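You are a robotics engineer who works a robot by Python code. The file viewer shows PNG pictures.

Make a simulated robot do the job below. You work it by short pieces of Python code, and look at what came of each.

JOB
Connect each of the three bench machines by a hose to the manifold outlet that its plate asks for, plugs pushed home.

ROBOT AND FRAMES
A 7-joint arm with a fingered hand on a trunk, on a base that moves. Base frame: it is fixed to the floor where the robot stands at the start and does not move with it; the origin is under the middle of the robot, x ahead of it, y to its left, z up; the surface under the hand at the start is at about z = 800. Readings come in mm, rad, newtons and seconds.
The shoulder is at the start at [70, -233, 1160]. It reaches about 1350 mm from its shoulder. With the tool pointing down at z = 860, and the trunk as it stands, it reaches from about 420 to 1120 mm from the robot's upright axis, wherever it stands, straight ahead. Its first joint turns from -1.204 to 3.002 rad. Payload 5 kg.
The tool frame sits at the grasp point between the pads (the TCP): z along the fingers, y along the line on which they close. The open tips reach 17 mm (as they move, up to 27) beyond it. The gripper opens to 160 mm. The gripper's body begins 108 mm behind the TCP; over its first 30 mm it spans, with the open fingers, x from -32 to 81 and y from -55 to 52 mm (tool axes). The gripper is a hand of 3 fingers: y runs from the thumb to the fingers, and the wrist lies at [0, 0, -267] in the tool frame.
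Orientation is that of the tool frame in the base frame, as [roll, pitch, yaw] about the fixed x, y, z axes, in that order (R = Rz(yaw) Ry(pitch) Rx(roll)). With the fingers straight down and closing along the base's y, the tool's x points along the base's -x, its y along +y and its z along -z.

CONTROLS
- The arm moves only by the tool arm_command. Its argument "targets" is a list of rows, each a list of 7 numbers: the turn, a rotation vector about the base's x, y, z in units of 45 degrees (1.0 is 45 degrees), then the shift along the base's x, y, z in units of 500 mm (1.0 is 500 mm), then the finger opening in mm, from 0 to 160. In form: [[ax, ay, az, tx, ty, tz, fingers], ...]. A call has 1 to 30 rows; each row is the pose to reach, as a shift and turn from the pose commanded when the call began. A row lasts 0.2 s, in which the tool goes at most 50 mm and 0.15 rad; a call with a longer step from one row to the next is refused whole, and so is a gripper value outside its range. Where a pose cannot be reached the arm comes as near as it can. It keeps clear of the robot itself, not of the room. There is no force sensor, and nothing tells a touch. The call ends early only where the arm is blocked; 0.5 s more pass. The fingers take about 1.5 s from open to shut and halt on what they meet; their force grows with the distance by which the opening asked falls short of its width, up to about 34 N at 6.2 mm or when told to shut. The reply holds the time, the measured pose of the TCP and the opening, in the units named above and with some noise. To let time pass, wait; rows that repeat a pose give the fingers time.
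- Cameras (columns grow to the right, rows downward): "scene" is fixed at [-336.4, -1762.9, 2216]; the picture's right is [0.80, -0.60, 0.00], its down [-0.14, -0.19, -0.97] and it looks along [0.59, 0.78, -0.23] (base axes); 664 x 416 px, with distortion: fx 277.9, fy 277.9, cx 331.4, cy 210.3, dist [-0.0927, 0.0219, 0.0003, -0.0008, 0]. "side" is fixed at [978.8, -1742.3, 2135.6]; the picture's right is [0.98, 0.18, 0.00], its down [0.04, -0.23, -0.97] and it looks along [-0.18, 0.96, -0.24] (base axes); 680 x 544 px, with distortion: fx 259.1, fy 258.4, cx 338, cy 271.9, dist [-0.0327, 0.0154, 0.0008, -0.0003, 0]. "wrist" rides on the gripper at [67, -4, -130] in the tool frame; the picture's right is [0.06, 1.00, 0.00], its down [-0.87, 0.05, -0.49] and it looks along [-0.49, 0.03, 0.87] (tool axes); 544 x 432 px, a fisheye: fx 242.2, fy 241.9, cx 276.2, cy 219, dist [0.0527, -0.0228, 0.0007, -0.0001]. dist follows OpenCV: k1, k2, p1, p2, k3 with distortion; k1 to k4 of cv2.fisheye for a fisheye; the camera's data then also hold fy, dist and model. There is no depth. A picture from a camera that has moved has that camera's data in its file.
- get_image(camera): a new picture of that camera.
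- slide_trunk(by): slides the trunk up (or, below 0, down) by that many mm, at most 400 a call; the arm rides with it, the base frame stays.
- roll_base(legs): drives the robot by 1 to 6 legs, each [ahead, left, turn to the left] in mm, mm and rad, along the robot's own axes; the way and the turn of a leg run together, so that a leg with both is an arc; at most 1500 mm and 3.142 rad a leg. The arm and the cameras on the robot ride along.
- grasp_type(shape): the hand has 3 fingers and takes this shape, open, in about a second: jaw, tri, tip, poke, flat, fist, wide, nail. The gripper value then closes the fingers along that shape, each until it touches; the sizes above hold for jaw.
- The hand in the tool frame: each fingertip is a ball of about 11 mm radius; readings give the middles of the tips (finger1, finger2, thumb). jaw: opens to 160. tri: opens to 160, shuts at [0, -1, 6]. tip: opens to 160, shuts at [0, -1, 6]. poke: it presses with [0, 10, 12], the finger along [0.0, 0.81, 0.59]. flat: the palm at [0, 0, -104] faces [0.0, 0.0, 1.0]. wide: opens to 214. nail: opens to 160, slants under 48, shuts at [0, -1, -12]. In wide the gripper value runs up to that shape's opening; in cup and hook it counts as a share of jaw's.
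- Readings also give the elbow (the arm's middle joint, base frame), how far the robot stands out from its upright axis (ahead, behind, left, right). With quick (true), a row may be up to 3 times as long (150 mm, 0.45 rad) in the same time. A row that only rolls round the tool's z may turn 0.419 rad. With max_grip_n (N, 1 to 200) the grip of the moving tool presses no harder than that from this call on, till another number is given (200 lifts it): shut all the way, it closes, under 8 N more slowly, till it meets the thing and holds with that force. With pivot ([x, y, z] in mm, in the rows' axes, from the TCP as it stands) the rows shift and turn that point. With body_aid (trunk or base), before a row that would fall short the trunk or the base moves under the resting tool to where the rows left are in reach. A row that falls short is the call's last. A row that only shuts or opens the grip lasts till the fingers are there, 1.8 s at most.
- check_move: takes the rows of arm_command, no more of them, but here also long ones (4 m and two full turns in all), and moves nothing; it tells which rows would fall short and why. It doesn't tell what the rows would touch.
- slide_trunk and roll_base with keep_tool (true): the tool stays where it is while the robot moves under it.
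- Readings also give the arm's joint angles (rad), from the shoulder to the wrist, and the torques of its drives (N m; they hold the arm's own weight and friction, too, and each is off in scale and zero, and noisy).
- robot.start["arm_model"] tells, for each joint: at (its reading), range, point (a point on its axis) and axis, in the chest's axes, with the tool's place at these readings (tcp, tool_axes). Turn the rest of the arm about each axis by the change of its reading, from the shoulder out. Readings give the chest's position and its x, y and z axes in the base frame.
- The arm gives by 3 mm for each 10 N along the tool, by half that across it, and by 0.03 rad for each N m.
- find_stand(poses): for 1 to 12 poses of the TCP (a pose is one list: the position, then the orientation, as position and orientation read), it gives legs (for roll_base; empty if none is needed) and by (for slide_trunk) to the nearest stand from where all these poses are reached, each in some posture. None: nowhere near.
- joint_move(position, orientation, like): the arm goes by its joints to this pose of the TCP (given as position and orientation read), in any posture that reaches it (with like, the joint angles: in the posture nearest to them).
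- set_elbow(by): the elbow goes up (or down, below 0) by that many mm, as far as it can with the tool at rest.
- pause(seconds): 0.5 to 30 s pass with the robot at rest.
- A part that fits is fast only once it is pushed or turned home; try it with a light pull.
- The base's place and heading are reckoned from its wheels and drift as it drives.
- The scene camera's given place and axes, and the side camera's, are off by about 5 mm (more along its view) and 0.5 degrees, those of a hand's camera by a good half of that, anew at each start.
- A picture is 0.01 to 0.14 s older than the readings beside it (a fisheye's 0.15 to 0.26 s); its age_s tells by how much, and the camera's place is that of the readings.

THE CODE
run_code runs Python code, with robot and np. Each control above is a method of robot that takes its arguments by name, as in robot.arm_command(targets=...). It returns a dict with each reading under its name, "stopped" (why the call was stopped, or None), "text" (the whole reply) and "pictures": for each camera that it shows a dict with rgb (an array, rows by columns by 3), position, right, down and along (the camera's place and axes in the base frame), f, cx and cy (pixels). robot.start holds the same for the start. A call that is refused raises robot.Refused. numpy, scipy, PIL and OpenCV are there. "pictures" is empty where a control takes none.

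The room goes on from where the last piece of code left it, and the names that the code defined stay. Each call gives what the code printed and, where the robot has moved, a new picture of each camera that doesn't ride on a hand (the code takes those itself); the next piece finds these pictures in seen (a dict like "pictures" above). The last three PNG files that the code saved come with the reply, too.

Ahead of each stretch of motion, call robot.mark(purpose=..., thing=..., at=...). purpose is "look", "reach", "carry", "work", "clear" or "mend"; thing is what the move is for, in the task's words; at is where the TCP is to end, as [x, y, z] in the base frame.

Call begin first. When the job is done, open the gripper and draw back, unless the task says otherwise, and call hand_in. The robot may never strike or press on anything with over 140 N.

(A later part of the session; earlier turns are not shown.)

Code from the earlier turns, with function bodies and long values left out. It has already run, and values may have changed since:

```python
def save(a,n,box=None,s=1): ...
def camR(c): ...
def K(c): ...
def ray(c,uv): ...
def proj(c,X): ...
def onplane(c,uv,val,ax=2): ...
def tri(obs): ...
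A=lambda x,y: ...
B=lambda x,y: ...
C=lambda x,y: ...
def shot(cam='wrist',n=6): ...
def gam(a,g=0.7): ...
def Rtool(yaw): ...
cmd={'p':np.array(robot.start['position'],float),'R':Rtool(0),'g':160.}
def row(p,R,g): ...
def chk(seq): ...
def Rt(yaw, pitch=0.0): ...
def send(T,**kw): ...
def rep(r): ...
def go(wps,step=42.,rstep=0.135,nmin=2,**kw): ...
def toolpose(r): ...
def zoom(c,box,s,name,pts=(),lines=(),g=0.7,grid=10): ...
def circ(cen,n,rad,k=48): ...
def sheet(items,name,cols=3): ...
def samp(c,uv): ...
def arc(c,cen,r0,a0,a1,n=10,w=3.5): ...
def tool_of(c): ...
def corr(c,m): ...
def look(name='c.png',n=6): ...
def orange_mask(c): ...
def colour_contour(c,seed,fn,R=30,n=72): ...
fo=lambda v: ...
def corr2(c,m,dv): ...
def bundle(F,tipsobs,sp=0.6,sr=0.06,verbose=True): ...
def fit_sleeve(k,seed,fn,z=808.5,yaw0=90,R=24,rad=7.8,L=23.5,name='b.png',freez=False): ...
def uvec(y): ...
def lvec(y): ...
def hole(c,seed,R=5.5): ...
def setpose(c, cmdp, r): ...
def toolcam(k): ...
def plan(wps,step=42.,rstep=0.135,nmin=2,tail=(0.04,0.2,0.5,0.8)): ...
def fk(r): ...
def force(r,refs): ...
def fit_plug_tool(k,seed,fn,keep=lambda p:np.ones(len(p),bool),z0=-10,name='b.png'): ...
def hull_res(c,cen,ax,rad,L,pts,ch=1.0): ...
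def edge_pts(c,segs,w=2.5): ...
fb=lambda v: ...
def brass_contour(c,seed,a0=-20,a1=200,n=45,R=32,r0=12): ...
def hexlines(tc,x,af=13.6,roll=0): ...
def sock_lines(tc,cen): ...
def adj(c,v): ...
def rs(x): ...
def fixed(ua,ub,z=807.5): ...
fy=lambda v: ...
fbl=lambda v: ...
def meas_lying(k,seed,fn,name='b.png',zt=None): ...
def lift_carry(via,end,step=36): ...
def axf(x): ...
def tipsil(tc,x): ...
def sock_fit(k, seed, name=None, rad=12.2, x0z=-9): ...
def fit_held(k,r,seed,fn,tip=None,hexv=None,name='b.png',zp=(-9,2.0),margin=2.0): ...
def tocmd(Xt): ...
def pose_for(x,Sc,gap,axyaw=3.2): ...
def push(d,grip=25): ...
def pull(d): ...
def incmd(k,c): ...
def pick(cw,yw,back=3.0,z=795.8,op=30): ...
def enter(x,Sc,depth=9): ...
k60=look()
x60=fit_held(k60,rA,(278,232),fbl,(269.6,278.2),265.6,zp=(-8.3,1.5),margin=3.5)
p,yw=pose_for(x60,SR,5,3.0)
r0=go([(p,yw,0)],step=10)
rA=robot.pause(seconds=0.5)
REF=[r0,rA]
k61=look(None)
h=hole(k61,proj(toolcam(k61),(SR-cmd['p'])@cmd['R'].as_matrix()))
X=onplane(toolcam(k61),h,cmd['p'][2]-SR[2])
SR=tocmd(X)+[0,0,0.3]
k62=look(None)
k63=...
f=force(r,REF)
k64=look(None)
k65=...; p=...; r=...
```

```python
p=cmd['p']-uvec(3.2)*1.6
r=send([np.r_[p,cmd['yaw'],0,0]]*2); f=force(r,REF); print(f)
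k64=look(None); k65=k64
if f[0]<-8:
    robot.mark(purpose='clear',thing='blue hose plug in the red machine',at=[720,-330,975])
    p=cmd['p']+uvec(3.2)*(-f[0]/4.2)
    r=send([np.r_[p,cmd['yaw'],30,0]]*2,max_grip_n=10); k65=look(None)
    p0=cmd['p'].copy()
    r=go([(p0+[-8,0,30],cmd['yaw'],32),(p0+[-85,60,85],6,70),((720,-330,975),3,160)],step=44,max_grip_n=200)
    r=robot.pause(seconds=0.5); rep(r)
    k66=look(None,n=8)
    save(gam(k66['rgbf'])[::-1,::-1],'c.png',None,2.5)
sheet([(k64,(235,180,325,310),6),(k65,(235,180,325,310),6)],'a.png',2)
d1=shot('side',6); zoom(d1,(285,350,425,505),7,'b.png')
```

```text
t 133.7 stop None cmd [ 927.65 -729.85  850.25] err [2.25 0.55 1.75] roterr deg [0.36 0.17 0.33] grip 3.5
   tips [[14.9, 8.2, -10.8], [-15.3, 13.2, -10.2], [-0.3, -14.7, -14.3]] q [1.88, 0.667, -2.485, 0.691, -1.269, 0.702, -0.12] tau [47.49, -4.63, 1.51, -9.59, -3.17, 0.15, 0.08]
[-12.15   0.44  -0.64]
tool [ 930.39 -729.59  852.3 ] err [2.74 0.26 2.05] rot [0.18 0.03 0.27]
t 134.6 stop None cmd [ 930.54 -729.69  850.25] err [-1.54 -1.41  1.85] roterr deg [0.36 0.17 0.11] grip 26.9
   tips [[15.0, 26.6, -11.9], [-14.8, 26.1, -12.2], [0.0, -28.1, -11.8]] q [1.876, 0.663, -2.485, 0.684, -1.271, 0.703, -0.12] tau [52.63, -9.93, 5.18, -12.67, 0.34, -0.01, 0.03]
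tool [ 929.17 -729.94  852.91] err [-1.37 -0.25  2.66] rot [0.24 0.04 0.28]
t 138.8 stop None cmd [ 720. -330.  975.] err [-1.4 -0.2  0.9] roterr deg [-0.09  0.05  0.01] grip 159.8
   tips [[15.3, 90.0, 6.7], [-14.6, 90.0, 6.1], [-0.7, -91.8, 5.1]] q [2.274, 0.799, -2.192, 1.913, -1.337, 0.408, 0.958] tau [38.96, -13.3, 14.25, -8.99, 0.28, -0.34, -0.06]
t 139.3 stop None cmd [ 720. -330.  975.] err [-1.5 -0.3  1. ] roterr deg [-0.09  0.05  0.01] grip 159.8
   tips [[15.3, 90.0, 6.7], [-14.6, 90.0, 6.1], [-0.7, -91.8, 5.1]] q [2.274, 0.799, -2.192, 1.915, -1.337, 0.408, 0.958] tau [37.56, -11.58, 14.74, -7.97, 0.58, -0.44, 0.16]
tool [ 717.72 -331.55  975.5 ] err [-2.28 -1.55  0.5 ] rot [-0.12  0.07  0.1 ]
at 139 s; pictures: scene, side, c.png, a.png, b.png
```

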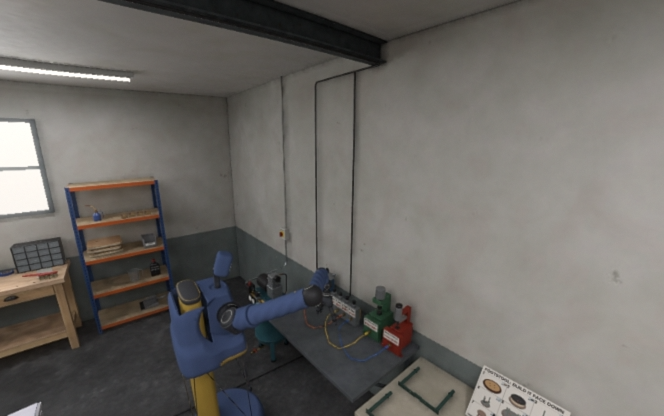

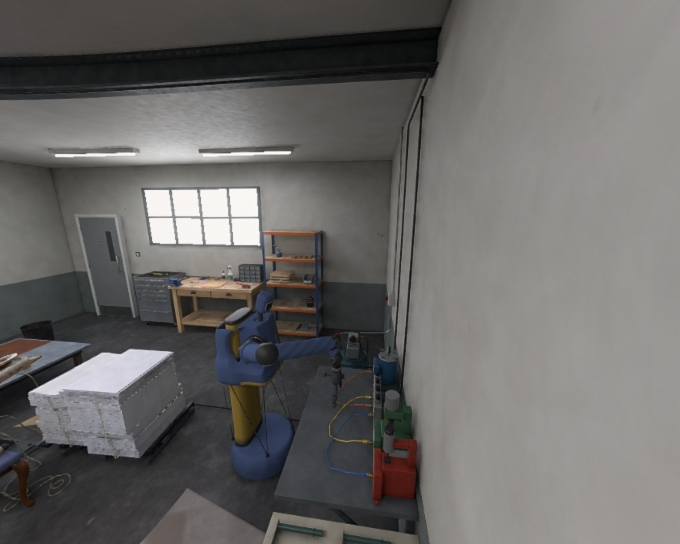

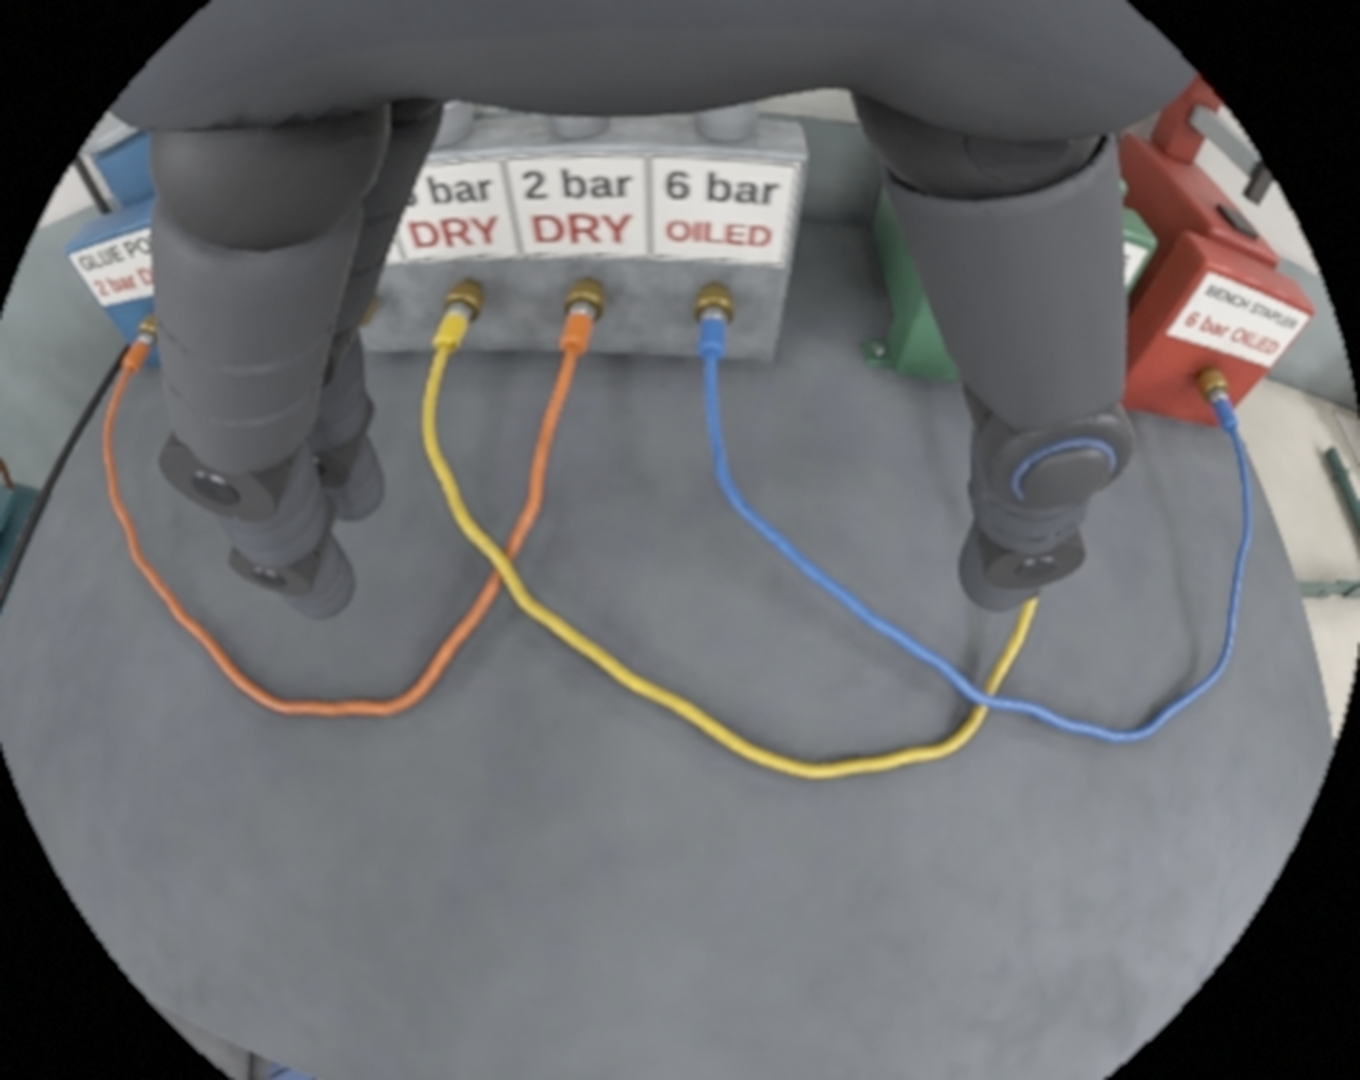

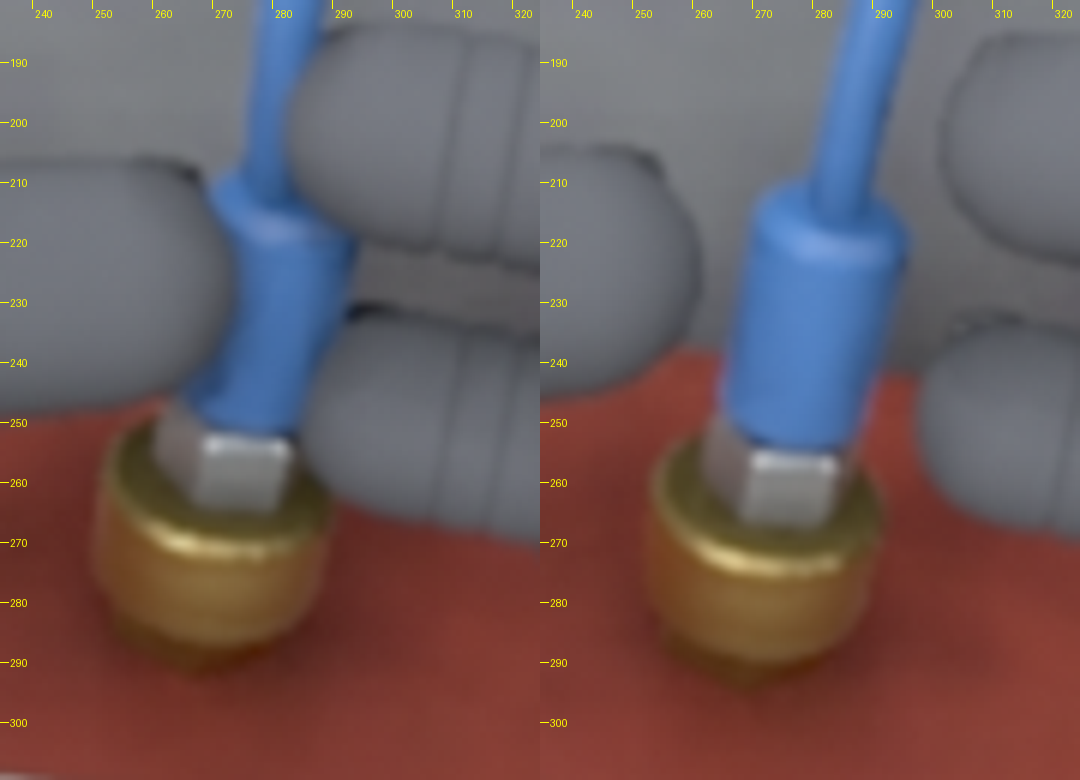

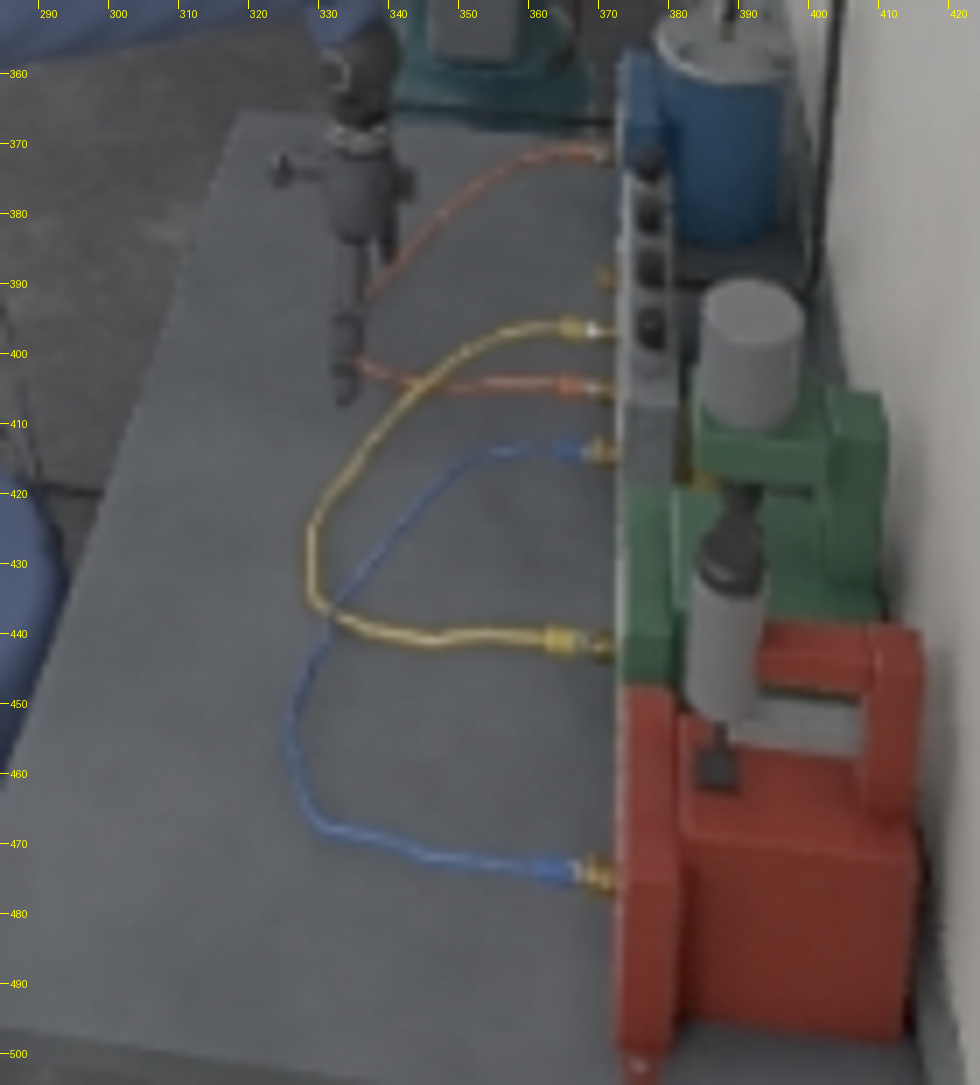

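Request:
hand_in()

```text
Handed in.
```

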